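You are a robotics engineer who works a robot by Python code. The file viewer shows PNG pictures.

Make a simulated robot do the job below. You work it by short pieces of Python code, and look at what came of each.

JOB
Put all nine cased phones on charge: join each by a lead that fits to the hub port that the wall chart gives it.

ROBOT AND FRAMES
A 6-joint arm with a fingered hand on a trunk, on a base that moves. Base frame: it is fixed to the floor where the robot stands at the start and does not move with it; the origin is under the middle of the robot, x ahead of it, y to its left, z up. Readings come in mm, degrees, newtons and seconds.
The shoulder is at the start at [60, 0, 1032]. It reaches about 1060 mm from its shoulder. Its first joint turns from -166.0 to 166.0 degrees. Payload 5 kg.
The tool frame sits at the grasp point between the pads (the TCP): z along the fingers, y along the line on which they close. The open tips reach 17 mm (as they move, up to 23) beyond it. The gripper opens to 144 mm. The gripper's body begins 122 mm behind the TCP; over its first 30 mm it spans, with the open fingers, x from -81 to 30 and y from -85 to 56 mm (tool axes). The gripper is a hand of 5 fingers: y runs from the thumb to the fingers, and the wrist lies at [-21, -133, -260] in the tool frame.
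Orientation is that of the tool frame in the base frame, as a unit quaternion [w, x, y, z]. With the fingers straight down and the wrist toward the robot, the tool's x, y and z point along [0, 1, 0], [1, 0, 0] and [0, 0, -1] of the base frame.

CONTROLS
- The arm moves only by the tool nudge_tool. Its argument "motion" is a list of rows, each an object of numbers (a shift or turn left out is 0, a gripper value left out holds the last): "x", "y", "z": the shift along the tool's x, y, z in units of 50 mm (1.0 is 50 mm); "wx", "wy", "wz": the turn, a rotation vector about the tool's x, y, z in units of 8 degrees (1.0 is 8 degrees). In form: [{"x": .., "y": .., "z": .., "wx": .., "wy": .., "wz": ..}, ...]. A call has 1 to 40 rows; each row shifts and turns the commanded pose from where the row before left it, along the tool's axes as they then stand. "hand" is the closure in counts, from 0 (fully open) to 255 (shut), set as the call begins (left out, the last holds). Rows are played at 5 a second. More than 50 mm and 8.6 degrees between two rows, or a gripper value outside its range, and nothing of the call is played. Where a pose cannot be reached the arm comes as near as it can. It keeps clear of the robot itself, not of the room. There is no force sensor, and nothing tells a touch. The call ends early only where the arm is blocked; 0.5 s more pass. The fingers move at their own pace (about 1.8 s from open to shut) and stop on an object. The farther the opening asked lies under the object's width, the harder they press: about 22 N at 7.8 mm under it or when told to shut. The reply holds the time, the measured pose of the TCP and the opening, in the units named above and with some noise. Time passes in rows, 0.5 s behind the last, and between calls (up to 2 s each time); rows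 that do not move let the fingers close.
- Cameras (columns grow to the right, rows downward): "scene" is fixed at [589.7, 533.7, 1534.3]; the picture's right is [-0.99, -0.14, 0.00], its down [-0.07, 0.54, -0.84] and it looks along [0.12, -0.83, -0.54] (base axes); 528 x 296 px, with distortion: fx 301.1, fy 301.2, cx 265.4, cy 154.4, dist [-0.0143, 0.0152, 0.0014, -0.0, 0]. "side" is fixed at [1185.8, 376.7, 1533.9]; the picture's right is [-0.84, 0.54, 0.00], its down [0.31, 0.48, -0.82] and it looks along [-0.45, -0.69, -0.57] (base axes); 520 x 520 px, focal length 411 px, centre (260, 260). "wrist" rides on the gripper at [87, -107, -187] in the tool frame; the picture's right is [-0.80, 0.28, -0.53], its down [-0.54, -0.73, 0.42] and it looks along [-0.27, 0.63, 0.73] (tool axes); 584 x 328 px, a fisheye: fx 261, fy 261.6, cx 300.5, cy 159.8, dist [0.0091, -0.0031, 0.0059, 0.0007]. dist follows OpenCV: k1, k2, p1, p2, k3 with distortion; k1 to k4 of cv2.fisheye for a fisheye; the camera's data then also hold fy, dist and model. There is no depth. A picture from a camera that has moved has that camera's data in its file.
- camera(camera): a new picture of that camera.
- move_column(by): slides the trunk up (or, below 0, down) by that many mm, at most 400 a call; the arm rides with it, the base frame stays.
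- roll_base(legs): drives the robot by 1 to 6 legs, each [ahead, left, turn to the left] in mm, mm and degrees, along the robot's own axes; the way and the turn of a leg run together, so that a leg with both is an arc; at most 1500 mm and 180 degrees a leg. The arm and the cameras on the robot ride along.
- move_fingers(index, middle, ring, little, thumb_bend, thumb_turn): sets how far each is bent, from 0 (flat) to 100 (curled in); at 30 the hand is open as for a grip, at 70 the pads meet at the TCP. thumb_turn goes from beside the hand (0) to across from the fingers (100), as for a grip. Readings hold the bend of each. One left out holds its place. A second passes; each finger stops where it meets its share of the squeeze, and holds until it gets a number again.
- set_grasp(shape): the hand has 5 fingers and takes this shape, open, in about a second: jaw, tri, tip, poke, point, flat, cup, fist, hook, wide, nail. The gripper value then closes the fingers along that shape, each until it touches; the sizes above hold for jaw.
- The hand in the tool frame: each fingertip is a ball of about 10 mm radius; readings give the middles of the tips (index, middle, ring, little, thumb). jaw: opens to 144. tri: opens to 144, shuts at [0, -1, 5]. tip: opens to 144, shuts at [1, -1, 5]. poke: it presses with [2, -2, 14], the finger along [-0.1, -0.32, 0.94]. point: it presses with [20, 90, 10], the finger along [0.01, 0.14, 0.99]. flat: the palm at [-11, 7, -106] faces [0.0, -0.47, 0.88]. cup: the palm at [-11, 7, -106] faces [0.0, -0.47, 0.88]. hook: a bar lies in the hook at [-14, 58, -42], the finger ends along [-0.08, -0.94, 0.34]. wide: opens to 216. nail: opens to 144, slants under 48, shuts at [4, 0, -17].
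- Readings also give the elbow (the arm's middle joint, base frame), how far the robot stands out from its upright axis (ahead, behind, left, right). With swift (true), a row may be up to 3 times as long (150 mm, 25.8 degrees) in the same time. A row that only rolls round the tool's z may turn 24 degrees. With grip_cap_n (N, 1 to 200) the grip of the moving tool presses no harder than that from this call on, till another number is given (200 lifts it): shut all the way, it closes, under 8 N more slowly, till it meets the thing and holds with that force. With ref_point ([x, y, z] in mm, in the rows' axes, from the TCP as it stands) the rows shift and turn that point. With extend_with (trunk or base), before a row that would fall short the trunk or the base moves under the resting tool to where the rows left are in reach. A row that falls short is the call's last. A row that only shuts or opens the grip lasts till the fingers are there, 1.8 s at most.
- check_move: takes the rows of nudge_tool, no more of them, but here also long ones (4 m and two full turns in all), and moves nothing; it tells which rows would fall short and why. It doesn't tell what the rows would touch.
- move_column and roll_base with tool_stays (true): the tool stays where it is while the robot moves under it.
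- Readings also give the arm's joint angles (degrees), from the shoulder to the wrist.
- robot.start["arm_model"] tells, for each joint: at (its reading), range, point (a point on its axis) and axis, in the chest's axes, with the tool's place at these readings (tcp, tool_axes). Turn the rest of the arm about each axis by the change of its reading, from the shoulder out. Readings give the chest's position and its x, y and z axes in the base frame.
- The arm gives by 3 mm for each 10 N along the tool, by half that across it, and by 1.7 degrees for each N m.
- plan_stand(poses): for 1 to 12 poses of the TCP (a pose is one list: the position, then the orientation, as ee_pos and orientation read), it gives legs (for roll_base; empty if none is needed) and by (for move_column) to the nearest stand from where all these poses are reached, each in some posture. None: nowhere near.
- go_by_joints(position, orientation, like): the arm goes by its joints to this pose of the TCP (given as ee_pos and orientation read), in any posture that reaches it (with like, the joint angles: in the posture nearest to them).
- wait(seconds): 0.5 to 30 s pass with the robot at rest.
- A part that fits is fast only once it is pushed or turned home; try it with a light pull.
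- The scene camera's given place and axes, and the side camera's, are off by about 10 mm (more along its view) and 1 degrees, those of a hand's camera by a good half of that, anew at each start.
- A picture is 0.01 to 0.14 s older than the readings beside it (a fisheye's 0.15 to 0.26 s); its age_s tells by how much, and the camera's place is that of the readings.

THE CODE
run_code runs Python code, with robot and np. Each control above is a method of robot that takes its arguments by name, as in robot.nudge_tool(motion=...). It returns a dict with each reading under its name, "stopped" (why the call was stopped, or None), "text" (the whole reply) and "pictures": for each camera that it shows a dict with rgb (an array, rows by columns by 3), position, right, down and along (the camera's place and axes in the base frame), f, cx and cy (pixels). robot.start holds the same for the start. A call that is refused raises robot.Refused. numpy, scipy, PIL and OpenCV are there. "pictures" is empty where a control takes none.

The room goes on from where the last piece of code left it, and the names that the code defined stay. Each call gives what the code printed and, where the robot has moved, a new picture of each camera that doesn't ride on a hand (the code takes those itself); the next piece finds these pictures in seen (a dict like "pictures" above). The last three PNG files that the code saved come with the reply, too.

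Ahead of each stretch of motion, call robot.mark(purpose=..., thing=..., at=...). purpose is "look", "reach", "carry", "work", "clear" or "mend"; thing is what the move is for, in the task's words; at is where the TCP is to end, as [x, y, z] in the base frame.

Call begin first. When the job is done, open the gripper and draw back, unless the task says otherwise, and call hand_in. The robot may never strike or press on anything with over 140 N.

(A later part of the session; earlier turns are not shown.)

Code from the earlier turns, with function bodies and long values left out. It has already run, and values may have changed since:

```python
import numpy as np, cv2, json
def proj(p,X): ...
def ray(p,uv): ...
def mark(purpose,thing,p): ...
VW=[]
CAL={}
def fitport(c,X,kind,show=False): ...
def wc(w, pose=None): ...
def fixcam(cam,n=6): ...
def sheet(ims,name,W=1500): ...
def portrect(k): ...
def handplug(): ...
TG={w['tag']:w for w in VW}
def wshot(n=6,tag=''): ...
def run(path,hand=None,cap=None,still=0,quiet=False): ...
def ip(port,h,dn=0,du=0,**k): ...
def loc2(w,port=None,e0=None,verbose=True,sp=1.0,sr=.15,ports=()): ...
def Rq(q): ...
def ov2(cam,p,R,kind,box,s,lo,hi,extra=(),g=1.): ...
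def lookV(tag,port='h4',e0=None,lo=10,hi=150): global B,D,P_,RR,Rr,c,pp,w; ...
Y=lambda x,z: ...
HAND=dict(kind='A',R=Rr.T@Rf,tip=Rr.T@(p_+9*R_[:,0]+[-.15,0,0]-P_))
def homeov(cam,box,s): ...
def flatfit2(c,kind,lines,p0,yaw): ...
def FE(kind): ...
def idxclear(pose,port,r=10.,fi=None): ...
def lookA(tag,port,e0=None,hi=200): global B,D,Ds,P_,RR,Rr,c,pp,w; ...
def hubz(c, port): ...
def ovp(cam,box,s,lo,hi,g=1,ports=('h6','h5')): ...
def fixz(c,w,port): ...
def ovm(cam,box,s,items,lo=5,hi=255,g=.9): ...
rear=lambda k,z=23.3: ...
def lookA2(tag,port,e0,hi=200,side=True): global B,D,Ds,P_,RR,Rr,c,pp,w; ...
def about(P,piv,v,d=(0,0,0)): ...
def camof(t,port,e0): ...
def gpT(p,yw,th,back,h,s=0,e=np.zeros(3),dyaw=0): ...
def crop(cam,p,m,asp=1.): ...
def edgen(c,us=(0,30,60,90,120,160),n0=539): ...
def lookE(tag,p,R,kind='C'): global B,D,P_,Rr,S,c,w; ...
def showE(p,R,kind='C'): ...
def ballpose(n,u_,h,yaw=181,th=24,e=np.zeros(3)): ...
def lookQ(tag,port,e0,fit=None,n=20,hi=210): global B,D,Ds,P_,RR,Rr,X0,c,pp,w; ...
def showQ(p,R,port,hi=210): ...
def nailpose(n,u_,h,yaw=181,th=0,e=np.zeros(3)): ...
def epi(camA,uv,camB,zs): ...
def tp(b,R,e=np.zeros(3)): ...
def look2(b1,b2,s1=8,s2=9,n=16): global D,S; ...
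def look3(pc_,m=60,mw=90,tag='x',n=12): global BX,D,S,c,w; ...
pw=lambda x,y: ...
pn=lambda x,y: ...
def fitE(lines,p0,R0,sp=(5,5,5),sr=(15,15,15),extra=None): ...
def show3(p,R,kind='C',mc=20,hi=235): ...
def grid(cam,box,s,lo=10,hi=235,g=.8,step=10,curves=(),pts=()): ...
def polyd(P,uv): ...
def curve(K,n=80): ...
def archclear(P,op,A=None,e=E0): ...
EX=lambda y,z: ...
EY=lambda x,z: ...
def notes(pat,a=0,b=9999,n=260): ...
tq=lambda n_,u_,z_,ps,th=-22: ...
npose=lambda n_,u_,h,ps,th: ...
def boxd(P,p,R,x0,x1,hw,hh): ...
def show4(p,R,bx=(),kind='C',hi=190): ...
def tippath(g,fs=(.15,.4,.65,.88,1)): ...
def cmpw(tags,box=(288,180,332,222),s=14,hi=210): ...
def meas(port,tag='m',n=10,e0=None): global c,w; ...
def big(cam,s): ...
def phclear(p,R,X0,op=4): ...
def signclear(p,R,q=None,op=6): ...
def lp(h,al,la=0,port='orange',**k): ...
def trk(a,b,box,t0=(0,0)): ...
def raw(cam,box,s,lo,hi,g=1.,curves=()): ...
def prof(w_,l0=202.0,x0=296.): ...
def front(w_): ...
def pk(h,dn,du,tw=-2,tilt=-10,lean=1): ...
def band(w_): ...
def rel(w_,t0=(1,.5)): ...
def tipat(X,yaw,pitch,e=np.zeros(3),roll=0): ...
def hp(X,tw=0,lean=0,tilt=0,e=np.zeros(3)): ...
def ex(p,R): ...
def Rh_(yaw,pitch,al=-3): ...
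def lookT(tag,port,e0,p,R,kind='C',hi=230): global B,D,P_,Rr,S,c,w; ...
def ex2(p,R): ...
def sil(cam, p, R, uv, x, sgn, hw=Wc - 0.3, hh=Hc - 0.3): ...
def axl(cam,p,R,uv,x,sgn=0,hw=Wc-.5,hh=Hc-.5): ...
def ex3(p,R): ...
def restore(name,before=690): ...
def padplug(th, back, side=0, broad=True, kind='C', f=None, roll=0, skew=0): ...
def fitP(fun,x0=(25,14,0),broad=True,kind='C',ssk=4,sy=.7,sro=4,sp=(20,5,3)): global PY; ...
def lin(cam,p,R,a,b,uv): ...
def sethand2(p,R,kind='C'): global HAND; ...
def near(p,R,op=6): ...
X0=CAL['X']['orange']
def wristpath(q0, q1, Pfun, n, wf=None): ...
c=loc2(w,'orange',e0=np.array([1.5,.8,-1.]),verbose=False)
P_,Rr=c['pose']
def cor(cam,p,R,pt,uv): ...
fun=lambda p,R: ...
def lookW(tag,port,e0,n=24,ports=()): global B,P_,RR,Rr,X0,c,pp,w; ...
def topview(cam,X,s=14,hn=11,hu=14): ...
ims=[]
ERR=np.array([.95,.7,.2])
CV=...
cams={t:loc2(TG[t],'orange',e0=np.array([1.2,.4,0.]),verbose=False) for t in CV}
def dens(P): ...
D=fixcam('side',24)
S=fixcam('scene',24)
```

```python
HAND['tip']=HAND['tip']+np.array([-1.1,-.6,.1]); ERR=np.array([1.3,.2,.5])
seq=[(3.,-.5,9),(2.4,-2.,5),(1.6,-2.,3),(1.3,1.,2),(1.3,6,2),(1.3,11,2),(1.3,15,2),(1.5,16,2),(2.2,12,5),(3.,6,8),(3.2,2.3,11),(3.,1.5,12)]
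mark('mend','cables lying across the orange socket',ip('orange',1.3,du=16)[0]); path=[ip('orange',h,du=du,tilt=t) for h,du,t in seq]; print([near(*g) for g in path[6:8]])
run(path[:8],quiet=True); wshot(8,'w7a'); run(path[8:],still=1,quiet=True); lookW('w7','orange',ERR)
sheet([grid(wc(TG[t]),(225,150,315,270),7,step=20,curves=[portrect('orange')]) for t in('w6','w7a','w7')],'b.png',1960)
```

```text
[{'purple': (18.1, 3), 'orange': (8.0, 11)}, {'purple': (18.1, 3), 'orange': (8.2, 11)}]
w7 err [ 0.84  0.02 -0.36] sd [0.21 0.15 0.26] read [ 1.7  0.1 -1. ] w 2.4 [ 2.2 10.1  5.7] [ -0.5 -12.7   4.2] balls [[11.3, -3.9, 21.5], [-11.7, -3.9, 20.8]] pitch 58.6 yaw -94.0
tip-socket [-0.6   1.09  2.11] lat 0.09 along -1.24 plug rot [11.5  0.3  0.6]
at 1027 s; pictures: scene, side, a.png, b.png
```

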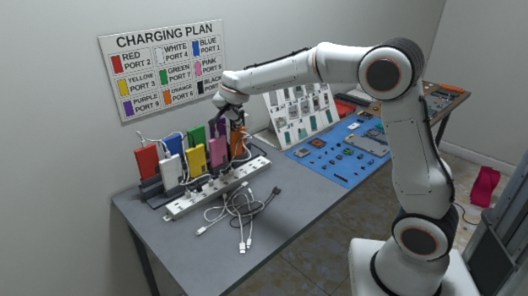

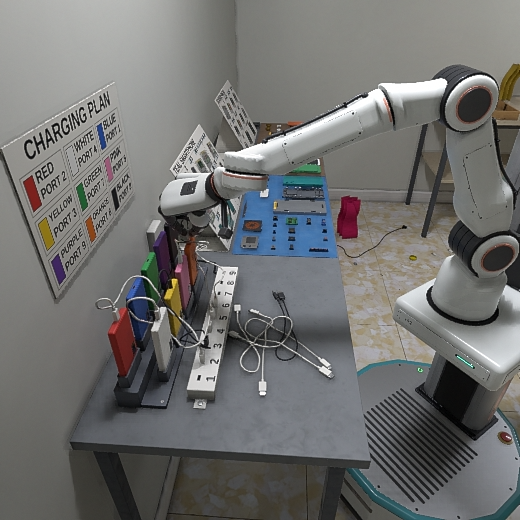

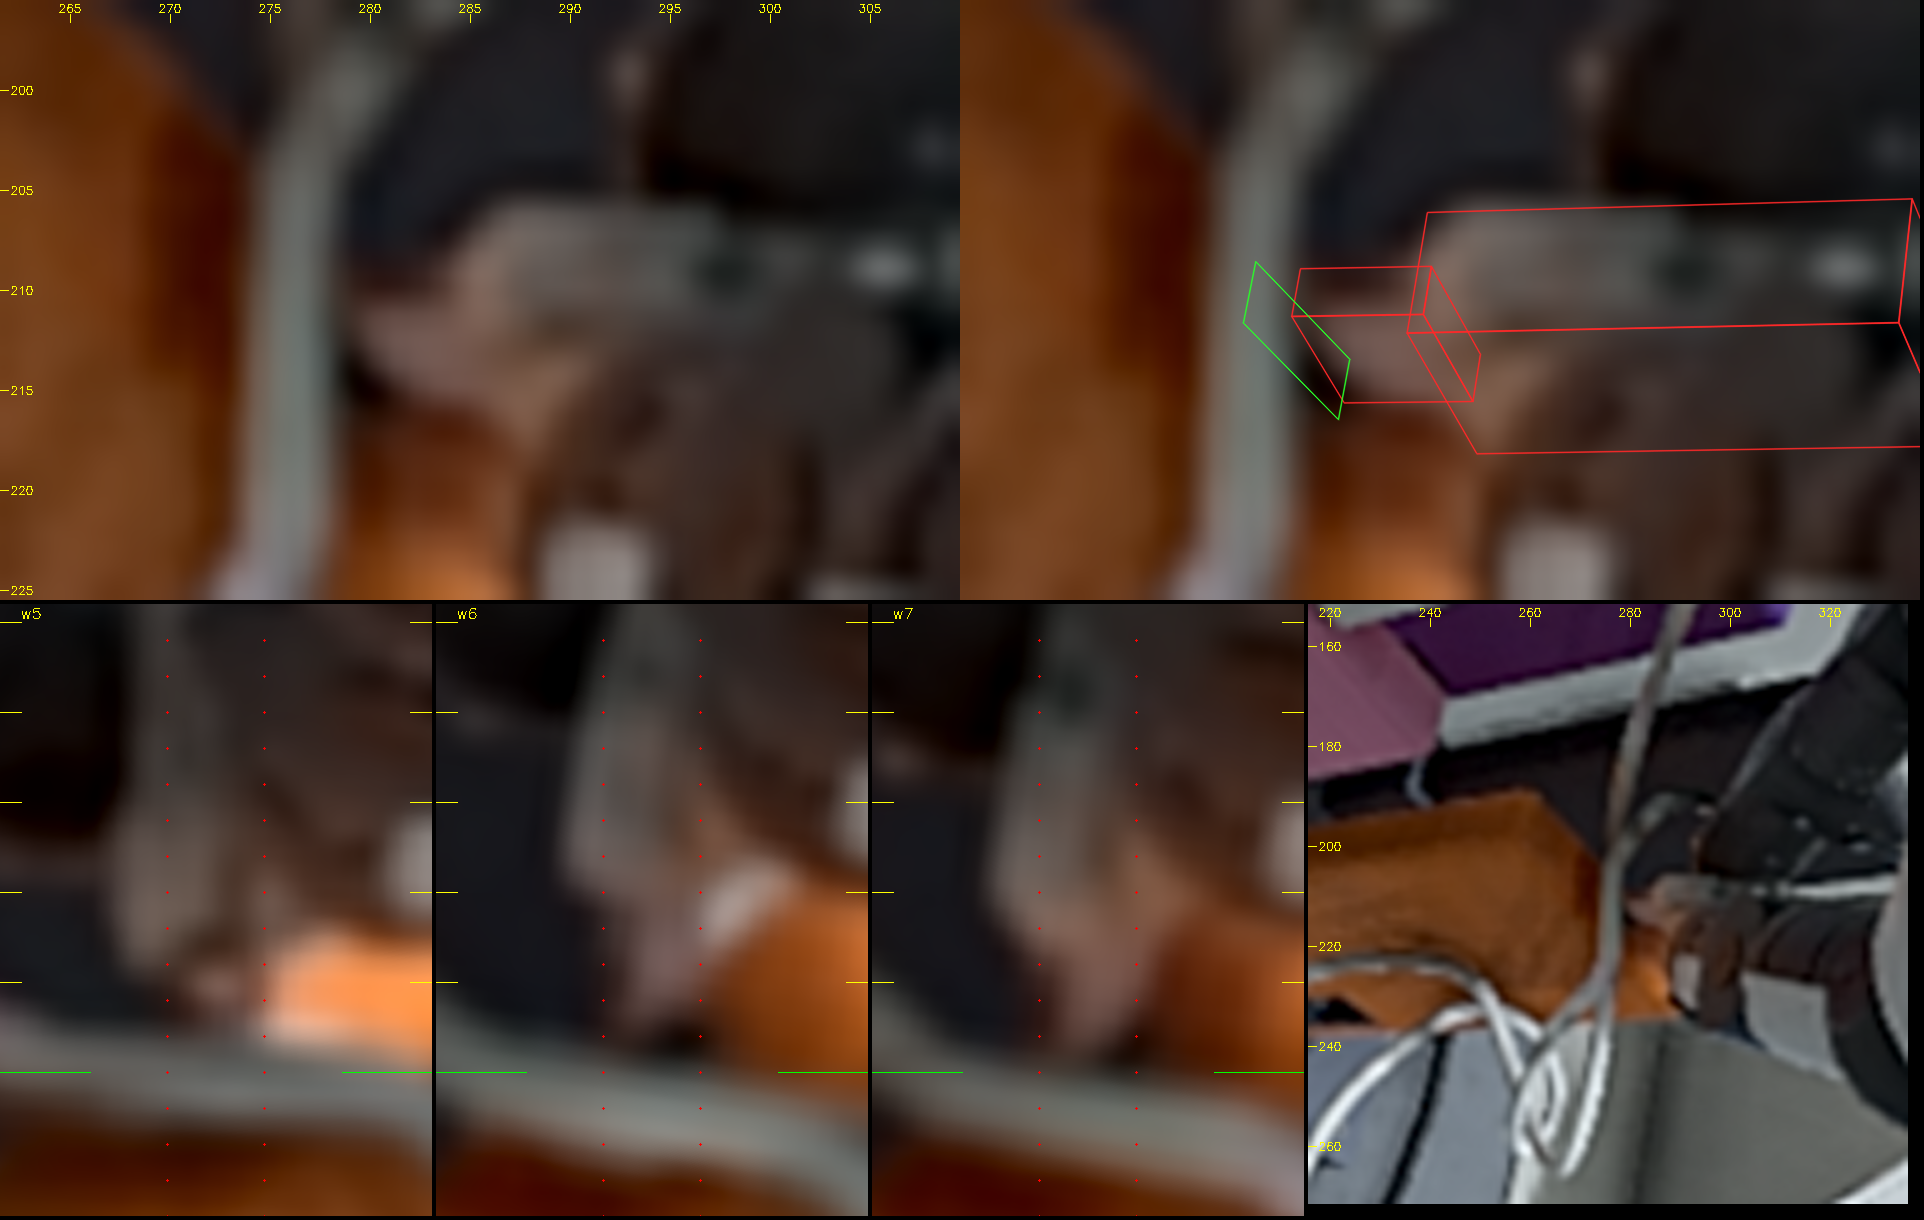

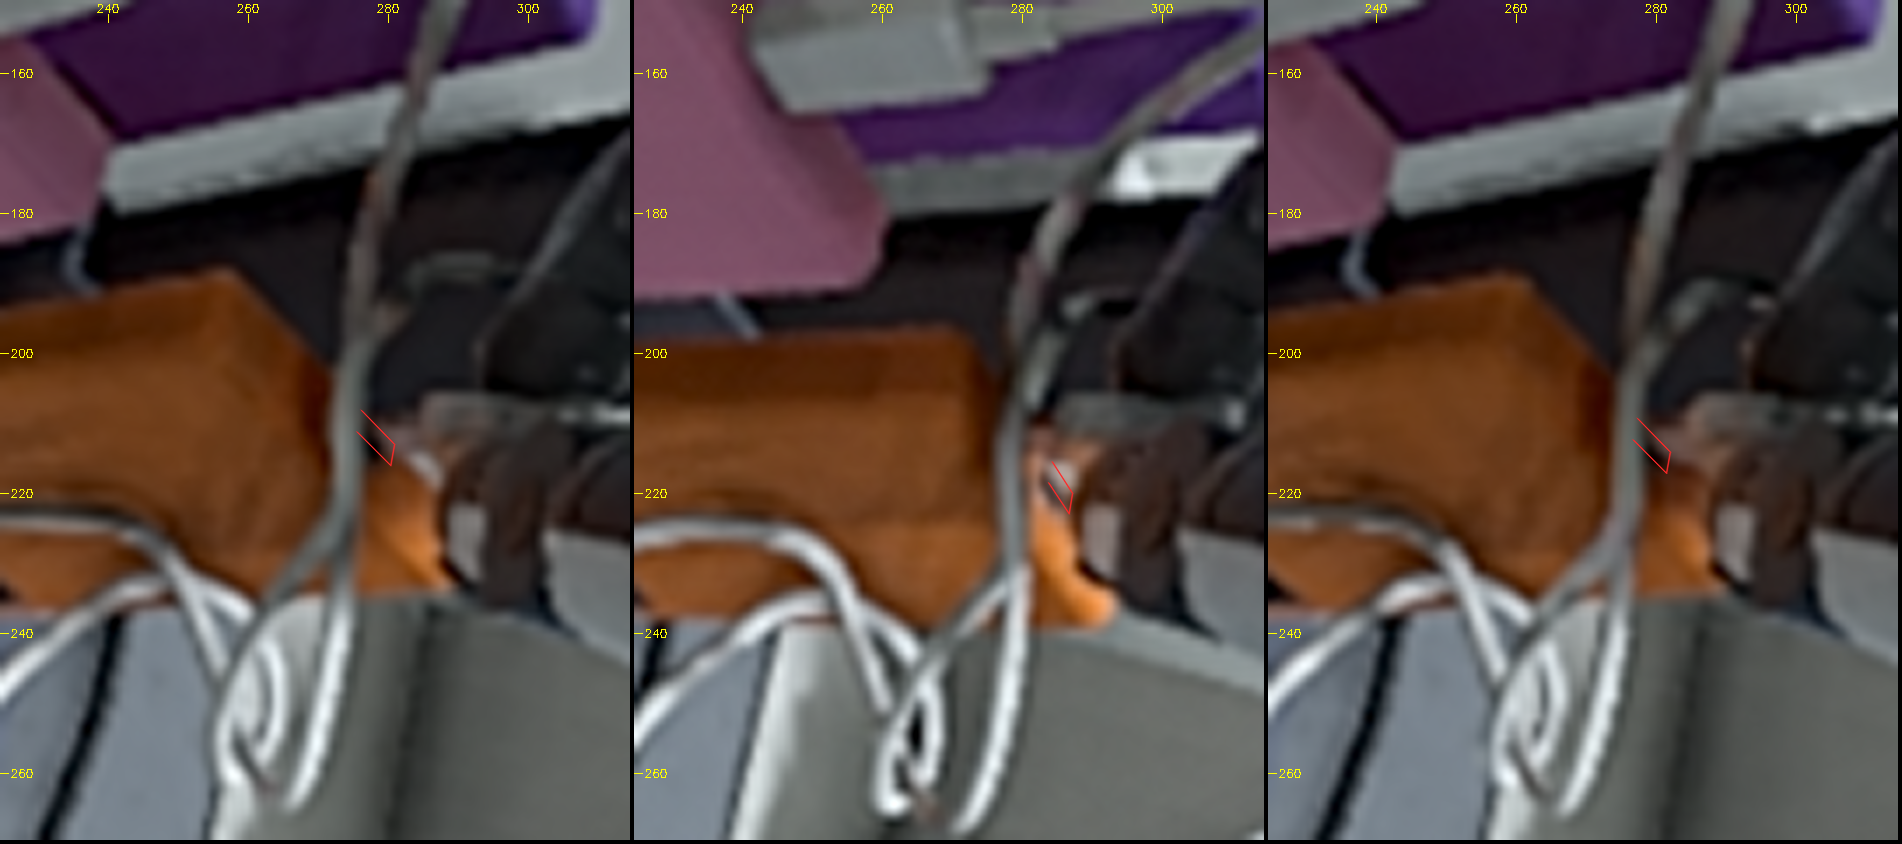

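```python
ERR=np.array([.85,.1,0.])
run([ip('orange',h,du=1.2,tilt=12) for h in(2.,1.2,.4,-.3,-.7)],still=1,quiet=True); lookW('w8','orange',ERR+[0,0,.7])
sheet([grid(wc(TG[t]),(268,200,300,226),29,10,150,.9,step=5) for t in('w7','w8')],'b.png',1960)
```

```text
w8 err [0.74 0.13 1.64] sd [0.21 0.15 0.26] read [ 0.7 -0.4 -1.1] w 2.4 [ 2.2 10.1  5.7] [ -0.5 -12.7   4.2] balls [[11.7, -4.0, 20.4], [-11.3, -3.9, 19.5]] pitch 58.8 yaw -94.1
tip-socket [-0.2   1.09  0.92] lat 0.43 along -1.02 plug rot [11.7  0.2  0.6]
at 1028 s; pictures: scene, side, a.png, b.png
```

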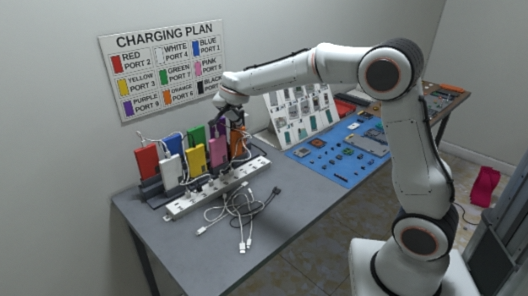

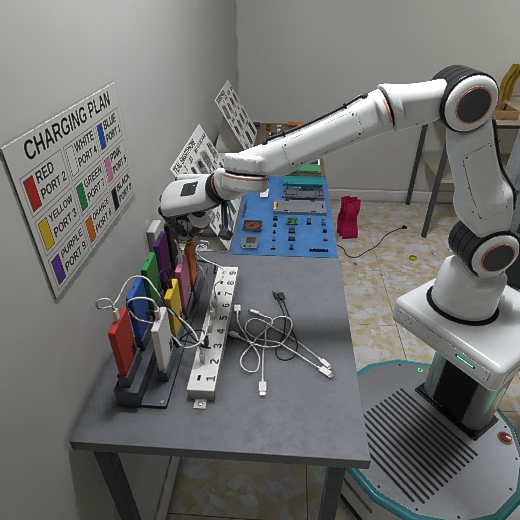

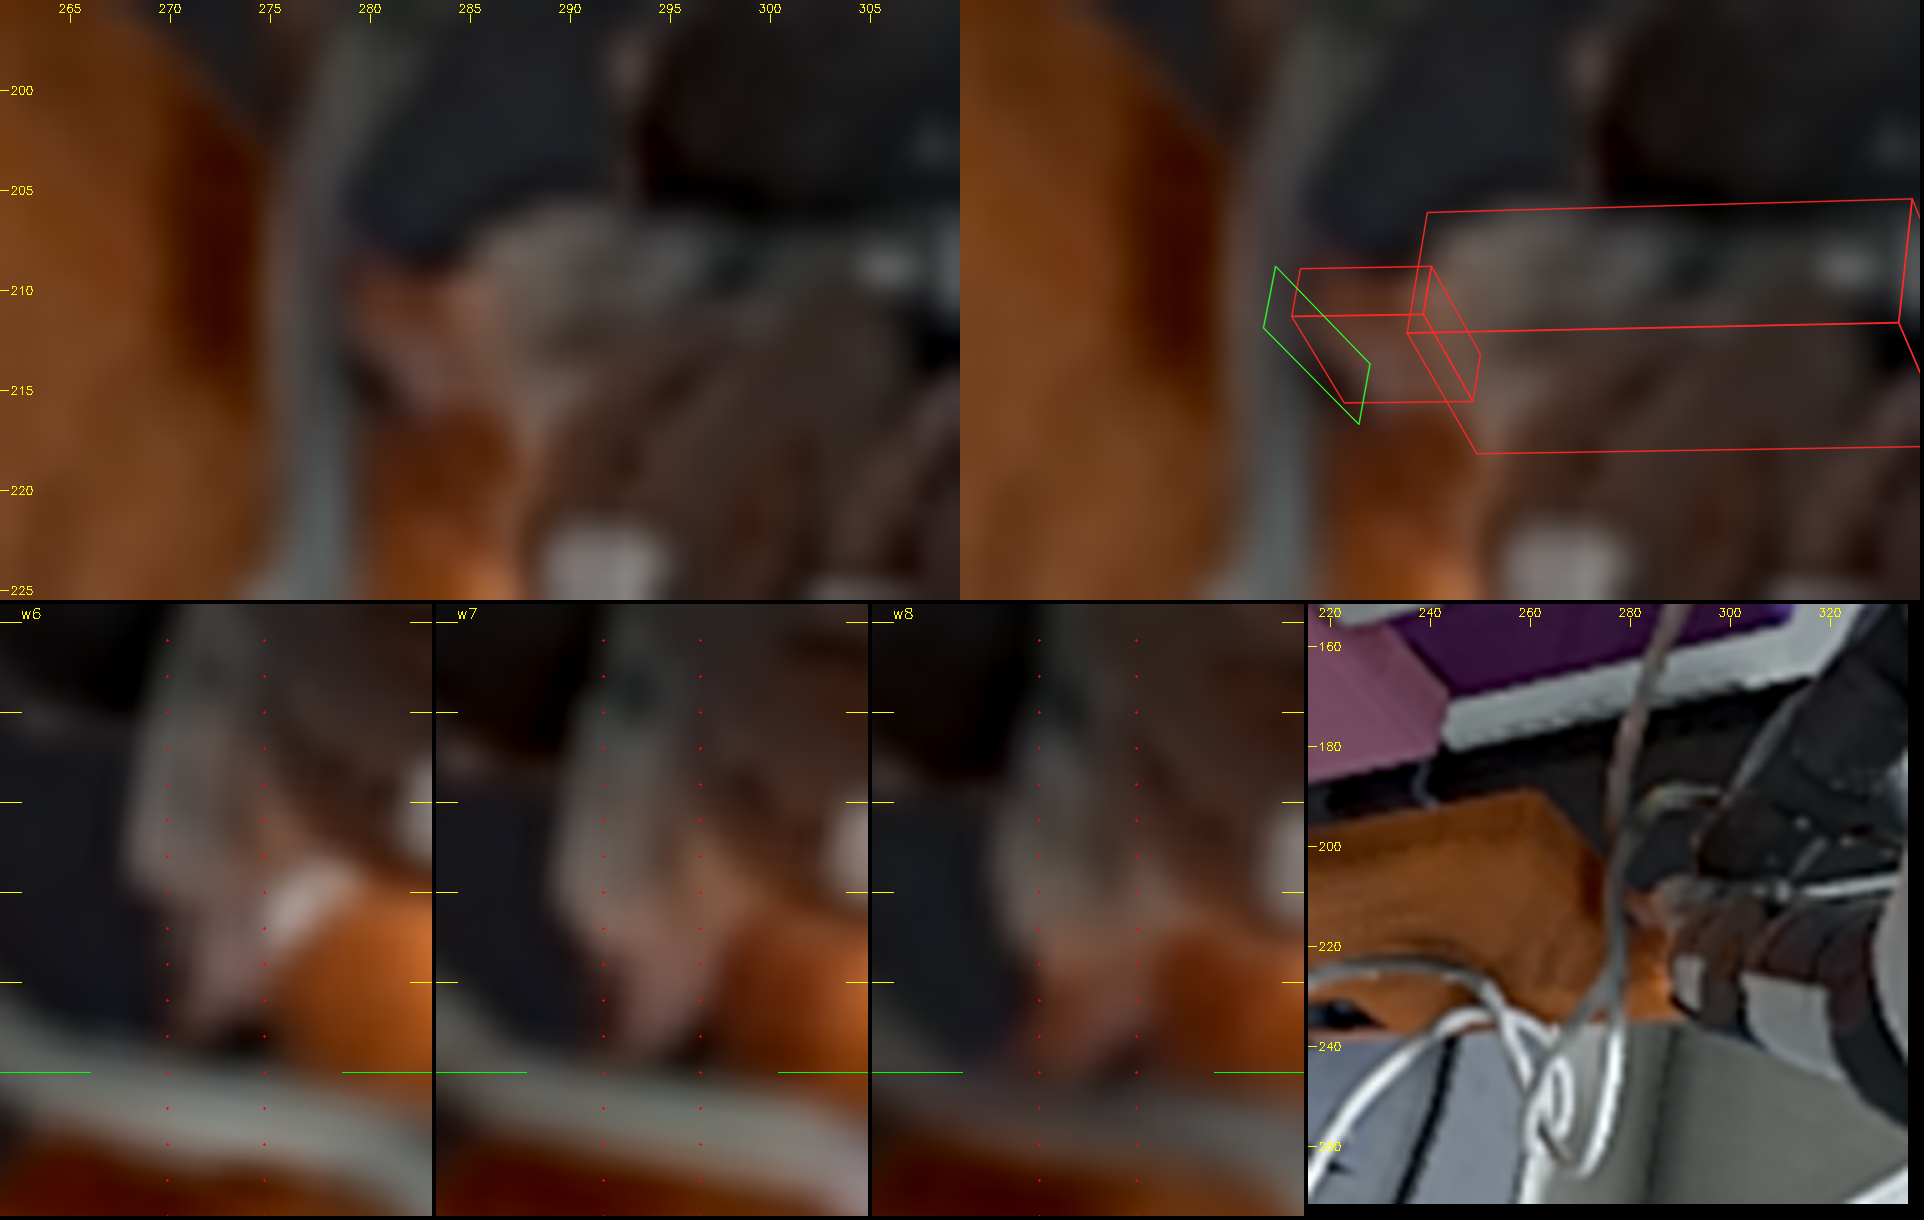

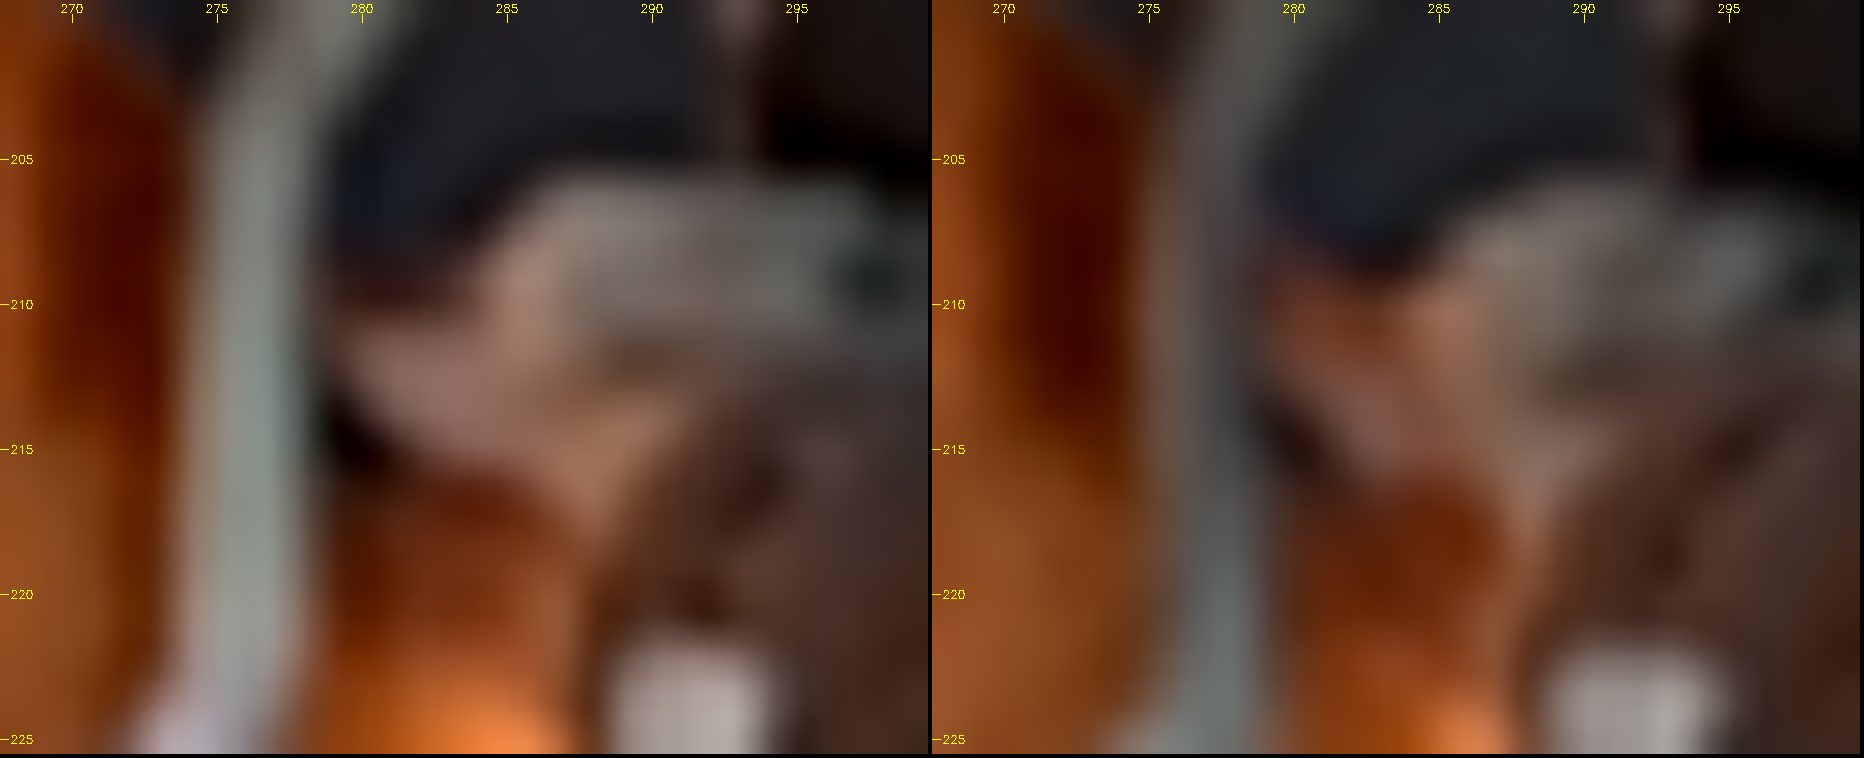

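```python
los=X0-c['position']; los[2]=0; los/=np.linalg.norm(los); HAND['tip']=HAND['tip']+Rr.T@(los*2.1); ERR=np.array([.75,.1,0.])
seq=[(1.,.8,-.7),(2.4,.6,-.2),(2.7,0,1.1),(2.,-.1,1.3),(1.1,0,1.2),(.2,0,1.2),(-.7,0,1.2)]
run([ip('orange',h,dn=dn,du=du,tilt=12) for h,dn,du in seq],still=1,quiet=True); lookW('w9','orange',ERR+[0,0,.7])
sheet([grid(wc(TG[t]),(268,200,300,226),29,10,150,.9,step=5) for t in('w8','w9')],'b.png',1960)
```

```text
w9 err [ 1.13 -0.14  1.01] sd [0.2  0.15 0.25] read [ 0.3 -1.2 -1.1] w 2.4 [ 2.2 10.1  5.7] [ -0.5 -12.7   4.2] balls [[11.0, -2.5, 19.7], [-11.9, -2.4, 18.9]] pitch 58.7 yaw -94.1
tip-socket [0.32 0.81 0.3 ] lat 0.7 along -0.51 plug rot [11.6  0.2  0.6]
at 1030 s; pictures: scene, side, a.png, b.png
```

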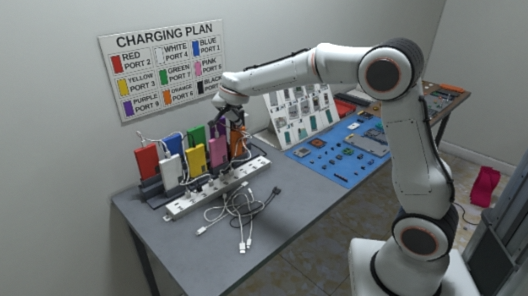

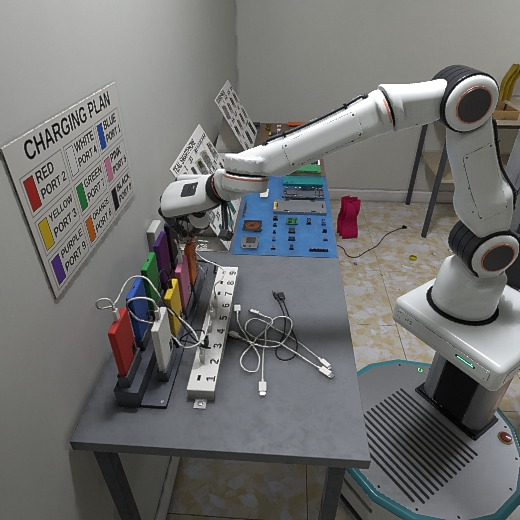

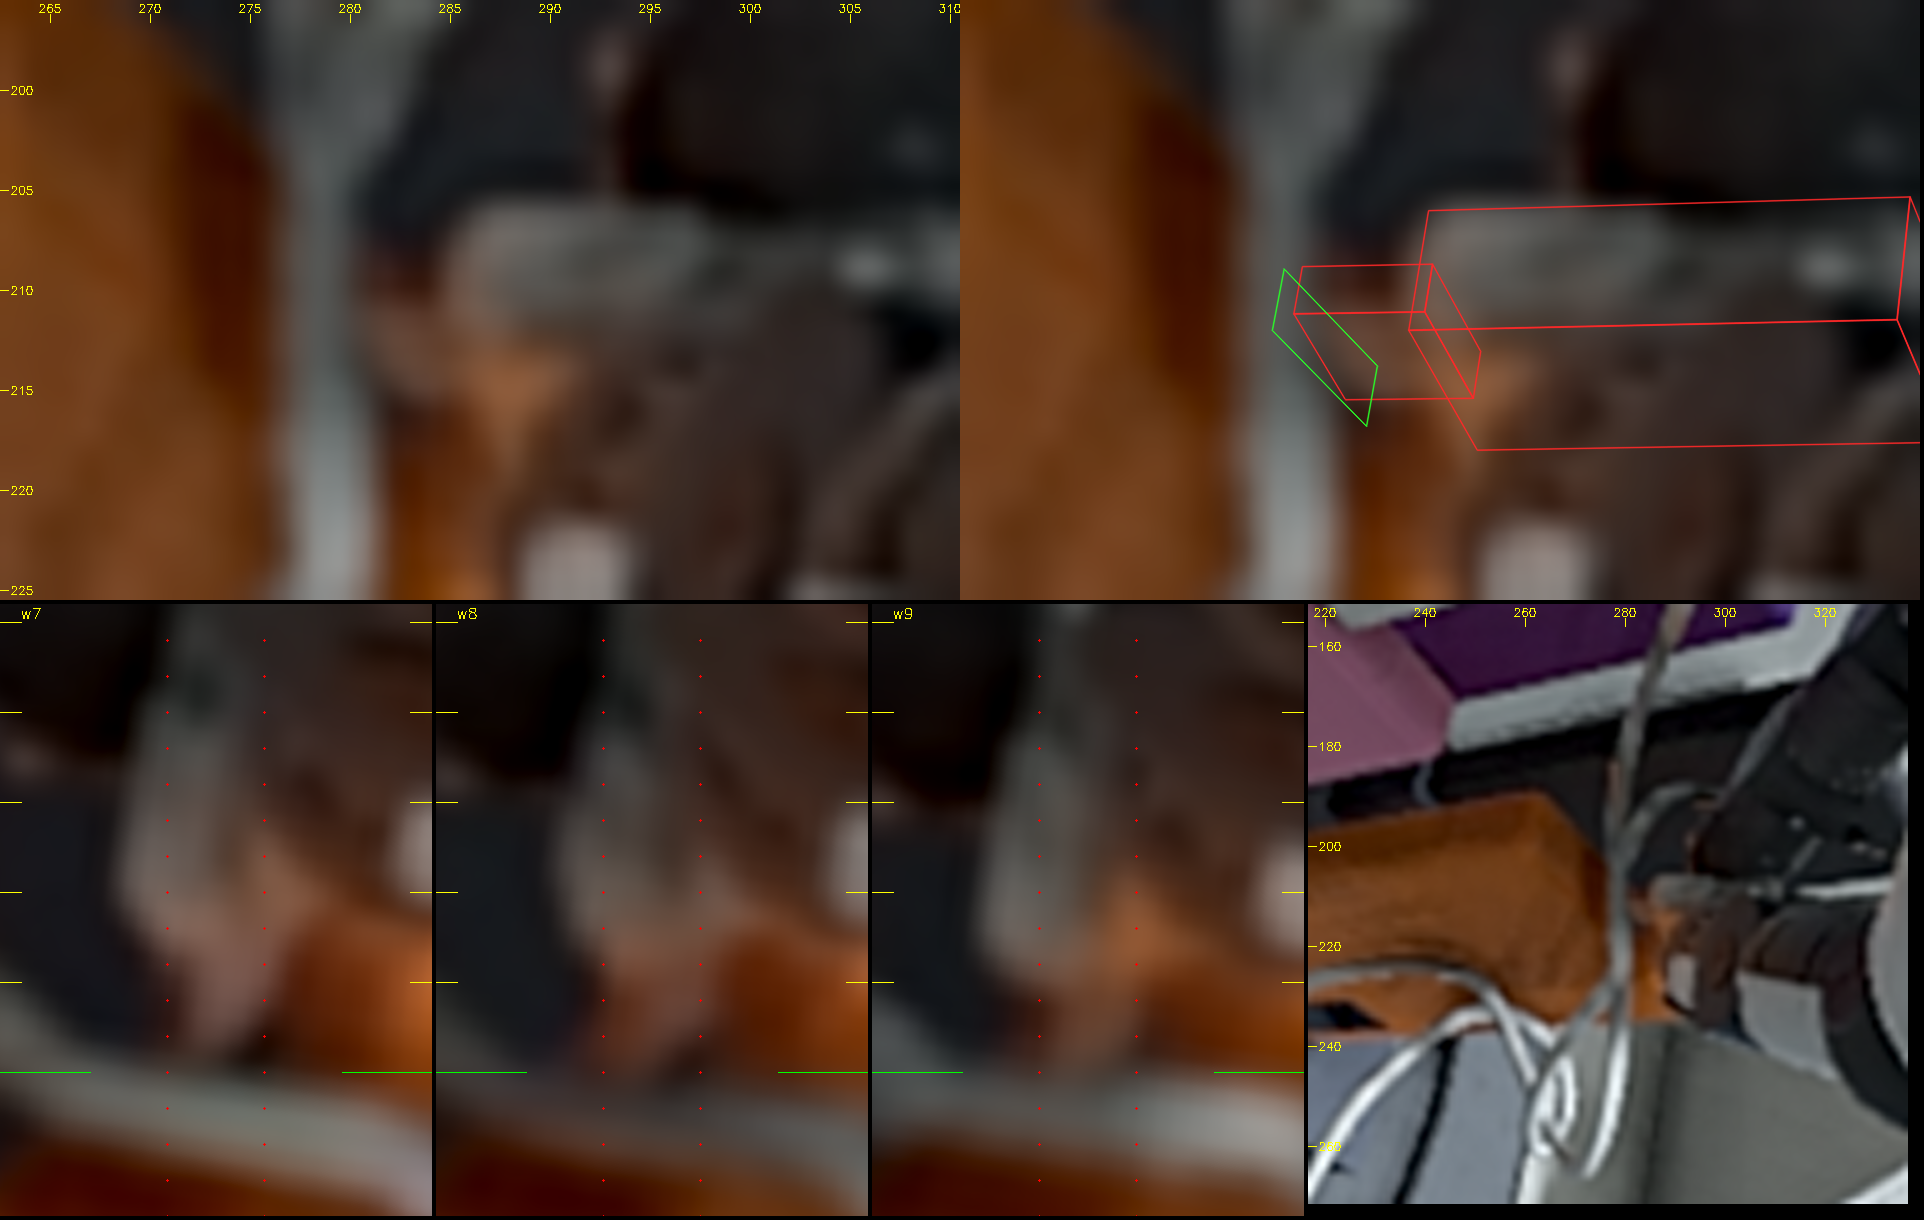

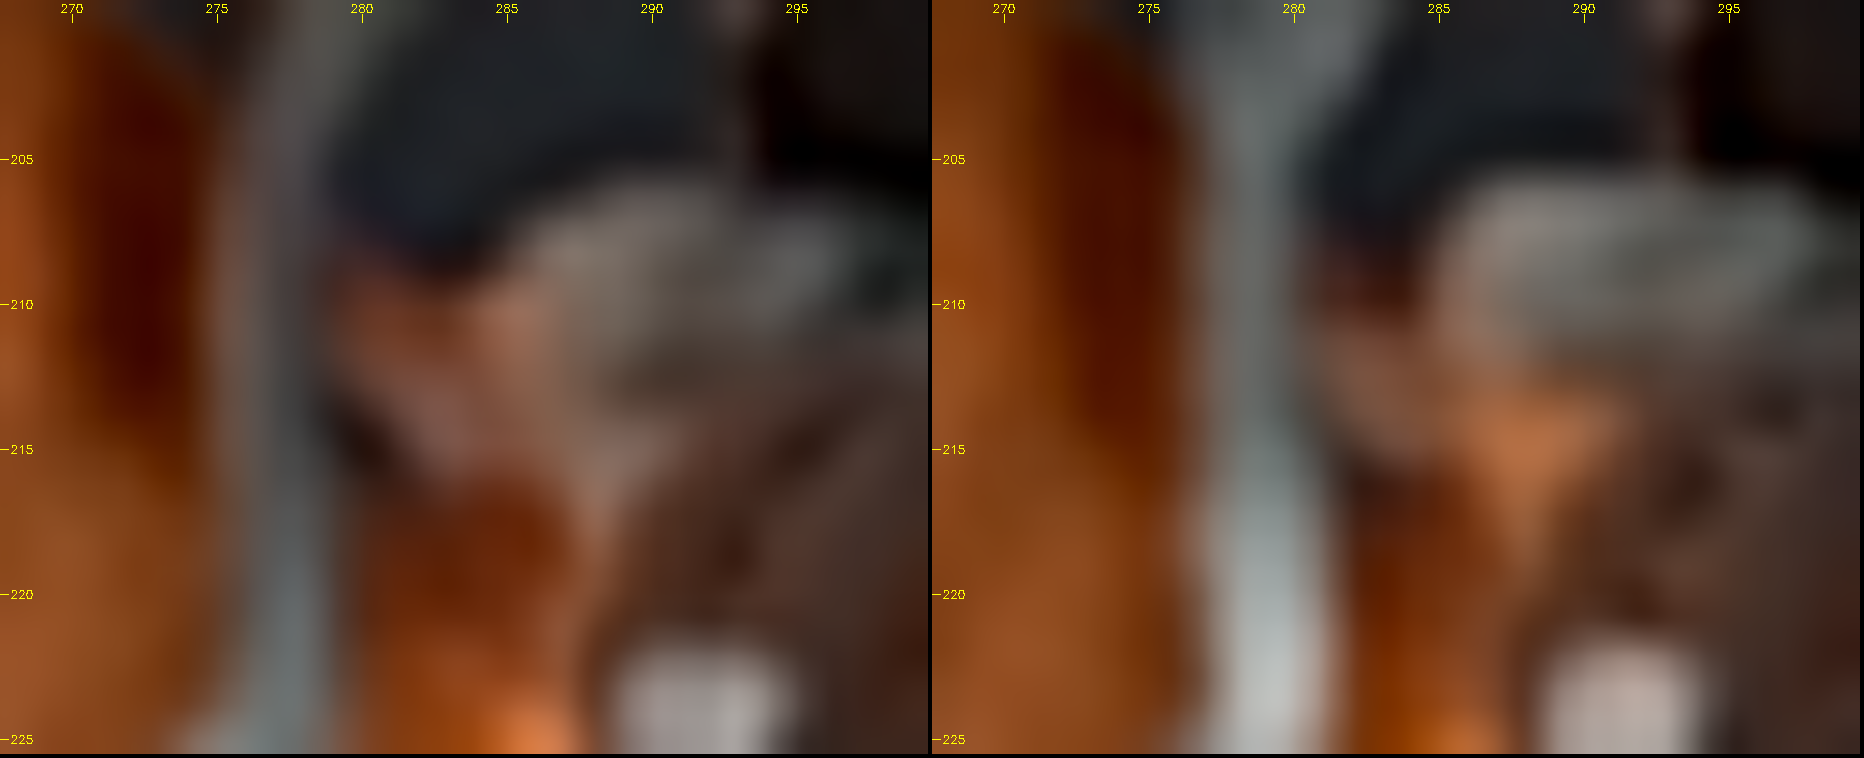

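```python
ERR=np.array([.9,0.,.2])
seq=[(-.9,.6,11,0),(-1.1,0,10,1.5),(-1.3,-.4,8,-1.5),(-1.6,-.5,6,1.5),(-1.9,-.4,4,-2),(-2.3,-.2,2,2),(-2.7,0,.5,-2),(-3.1,0,0,2),(-3.4,0,0,0)]
run([ip('orange',h,du=du,tilt=t,tw=tw) for h,du,t,tw in seq],still=1,quiet=True); lookW('w10','orange',ERR+[0,0,.7])
```

```text
w10 err [1.45 0.48 2.45] sd [0.23 0.18 0.27] read [0.7 0.4 1.1] w 2.4 [ 2.3 10.8  5.1] [ -0.5 -12.7   4.2] balls [[11.9, 1.7, 19.1], [-11.7, 1.0, 17.7]] pitch 46.9 yaw -92.0
tip-socket [ 0.61  0.35 -1.13] lat 0.7 along 0.01 plug rot [-0.3 -0.1  0.8]
at 1032 s; pictures: scene, side, a.png
```

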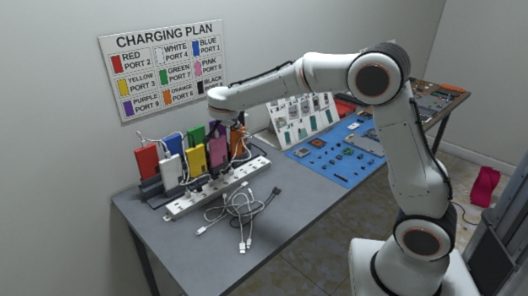

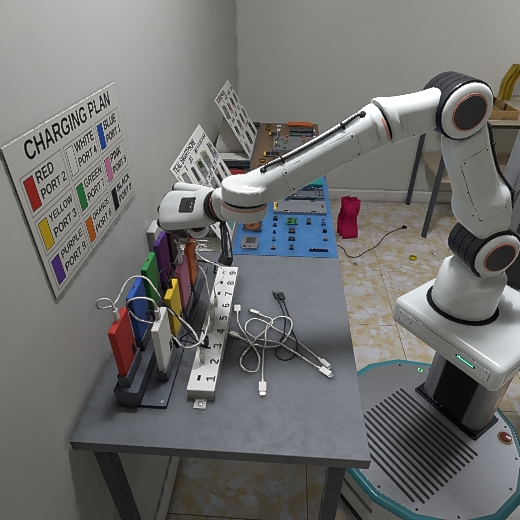

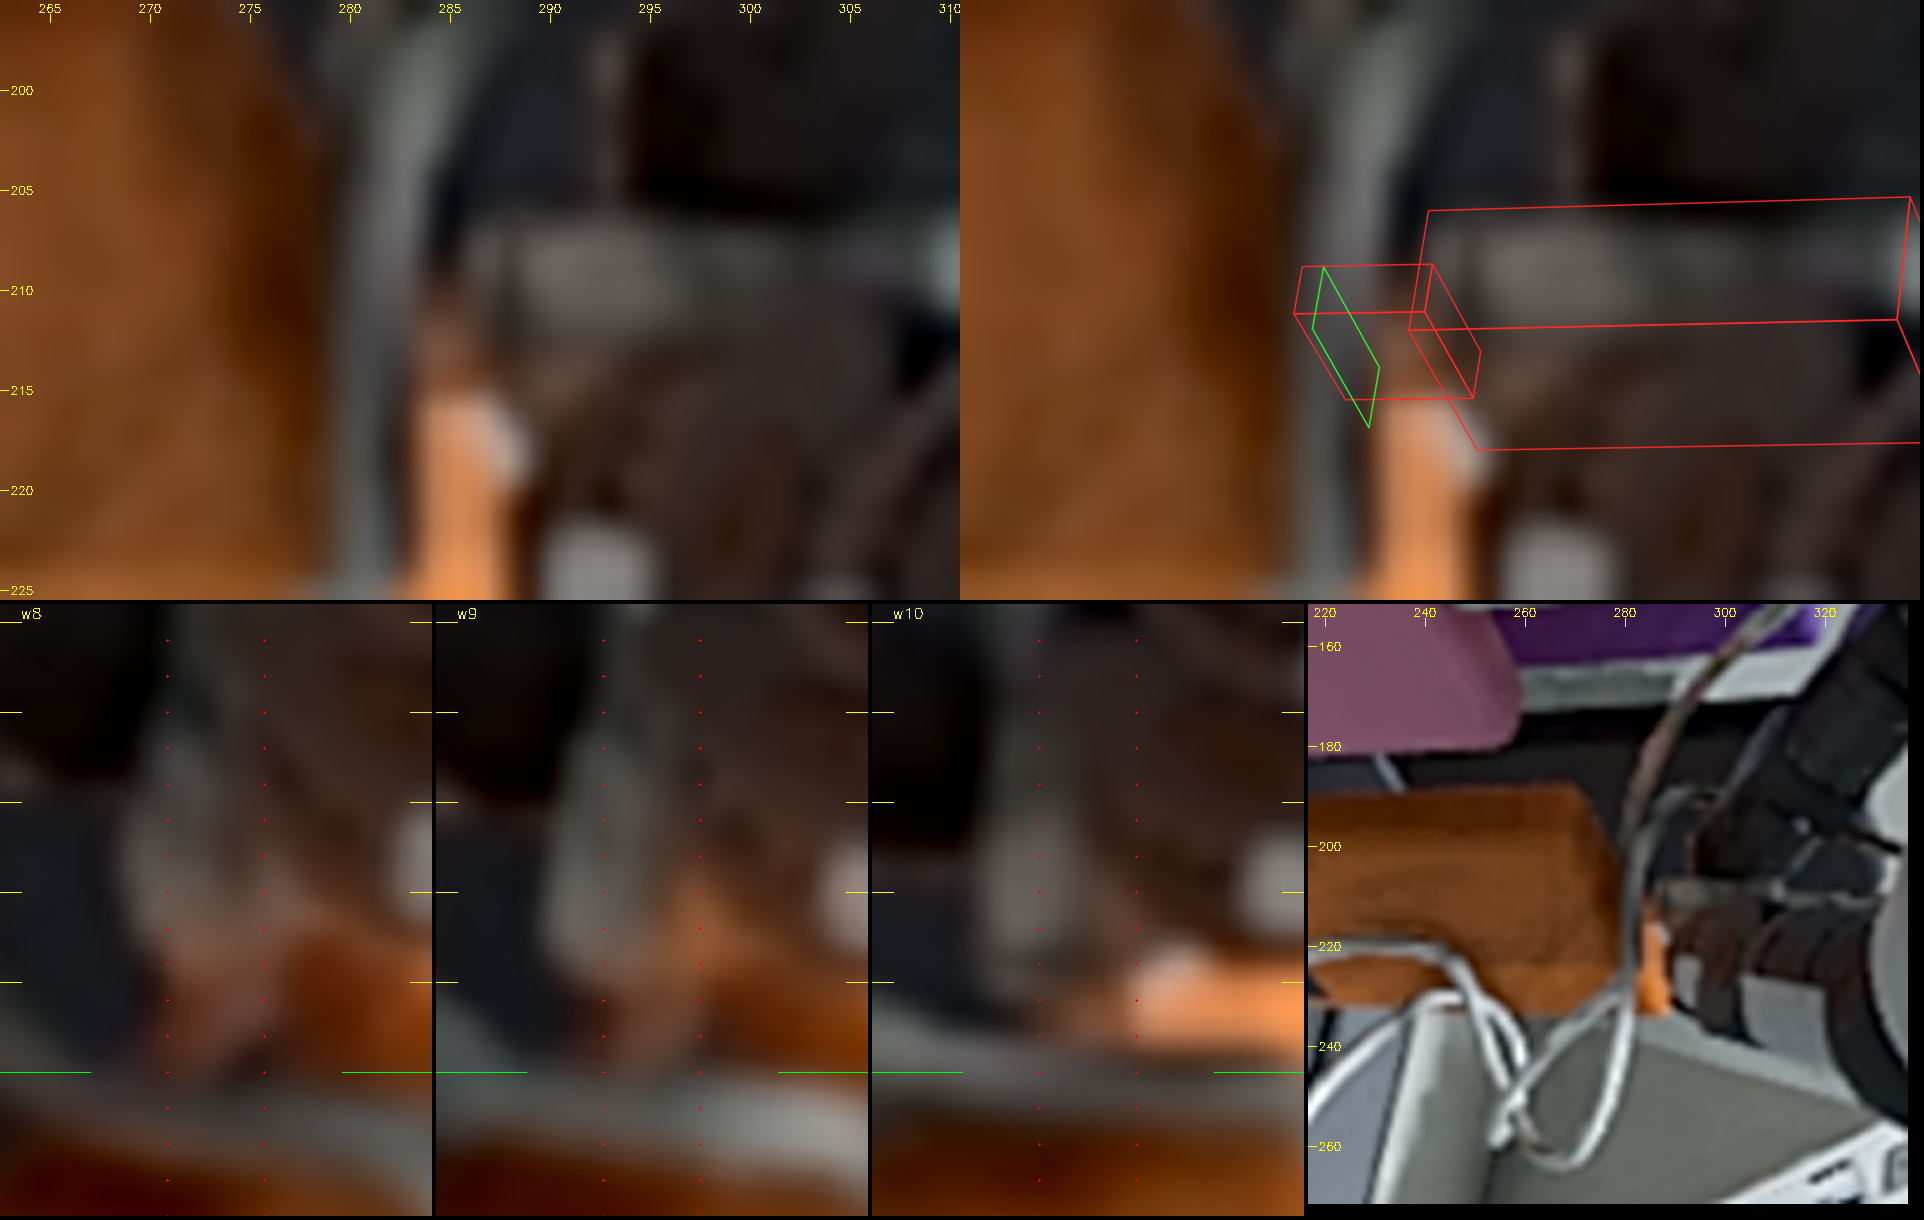

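```python
ERR=np.array([1.15,.2,.3])
seq=[(-1.4,.3,3,0),(-.3,.3,7,0),(-.3,0,10,0),(-.5,-.8,10,2),(-.6,-1.6,10,-2),(-.8,-2.2,9,2),(-1.2,-2.,7,-1)]
run([ip('orange',h,du=du,tilt=t,tw=tw) for h,du,t,tw in seq],still=1,quiet=True); lookW('w11','orange',ERR+[0,0,.3])
```

```text
w11 err [-0.07  1.03  2.16] sd [0.22 0.18 0.28] read [ 0.7  0.8 -0.2] w 2.4 [ 1.3 10.8  5.9] [ -0.5 -12.7   4.2] balls [[10.0, -3.9, 20.7], [-13.6, -2.7, 19.5]] pitch 54.1 yaw -94.1
tip-socket [-1.32 -1.18  0.66] lat -1.74 along 0.32 plug rot [ 7.   0.3 -0.1]
at 1034 s; pictures: scene, side, a.png
```

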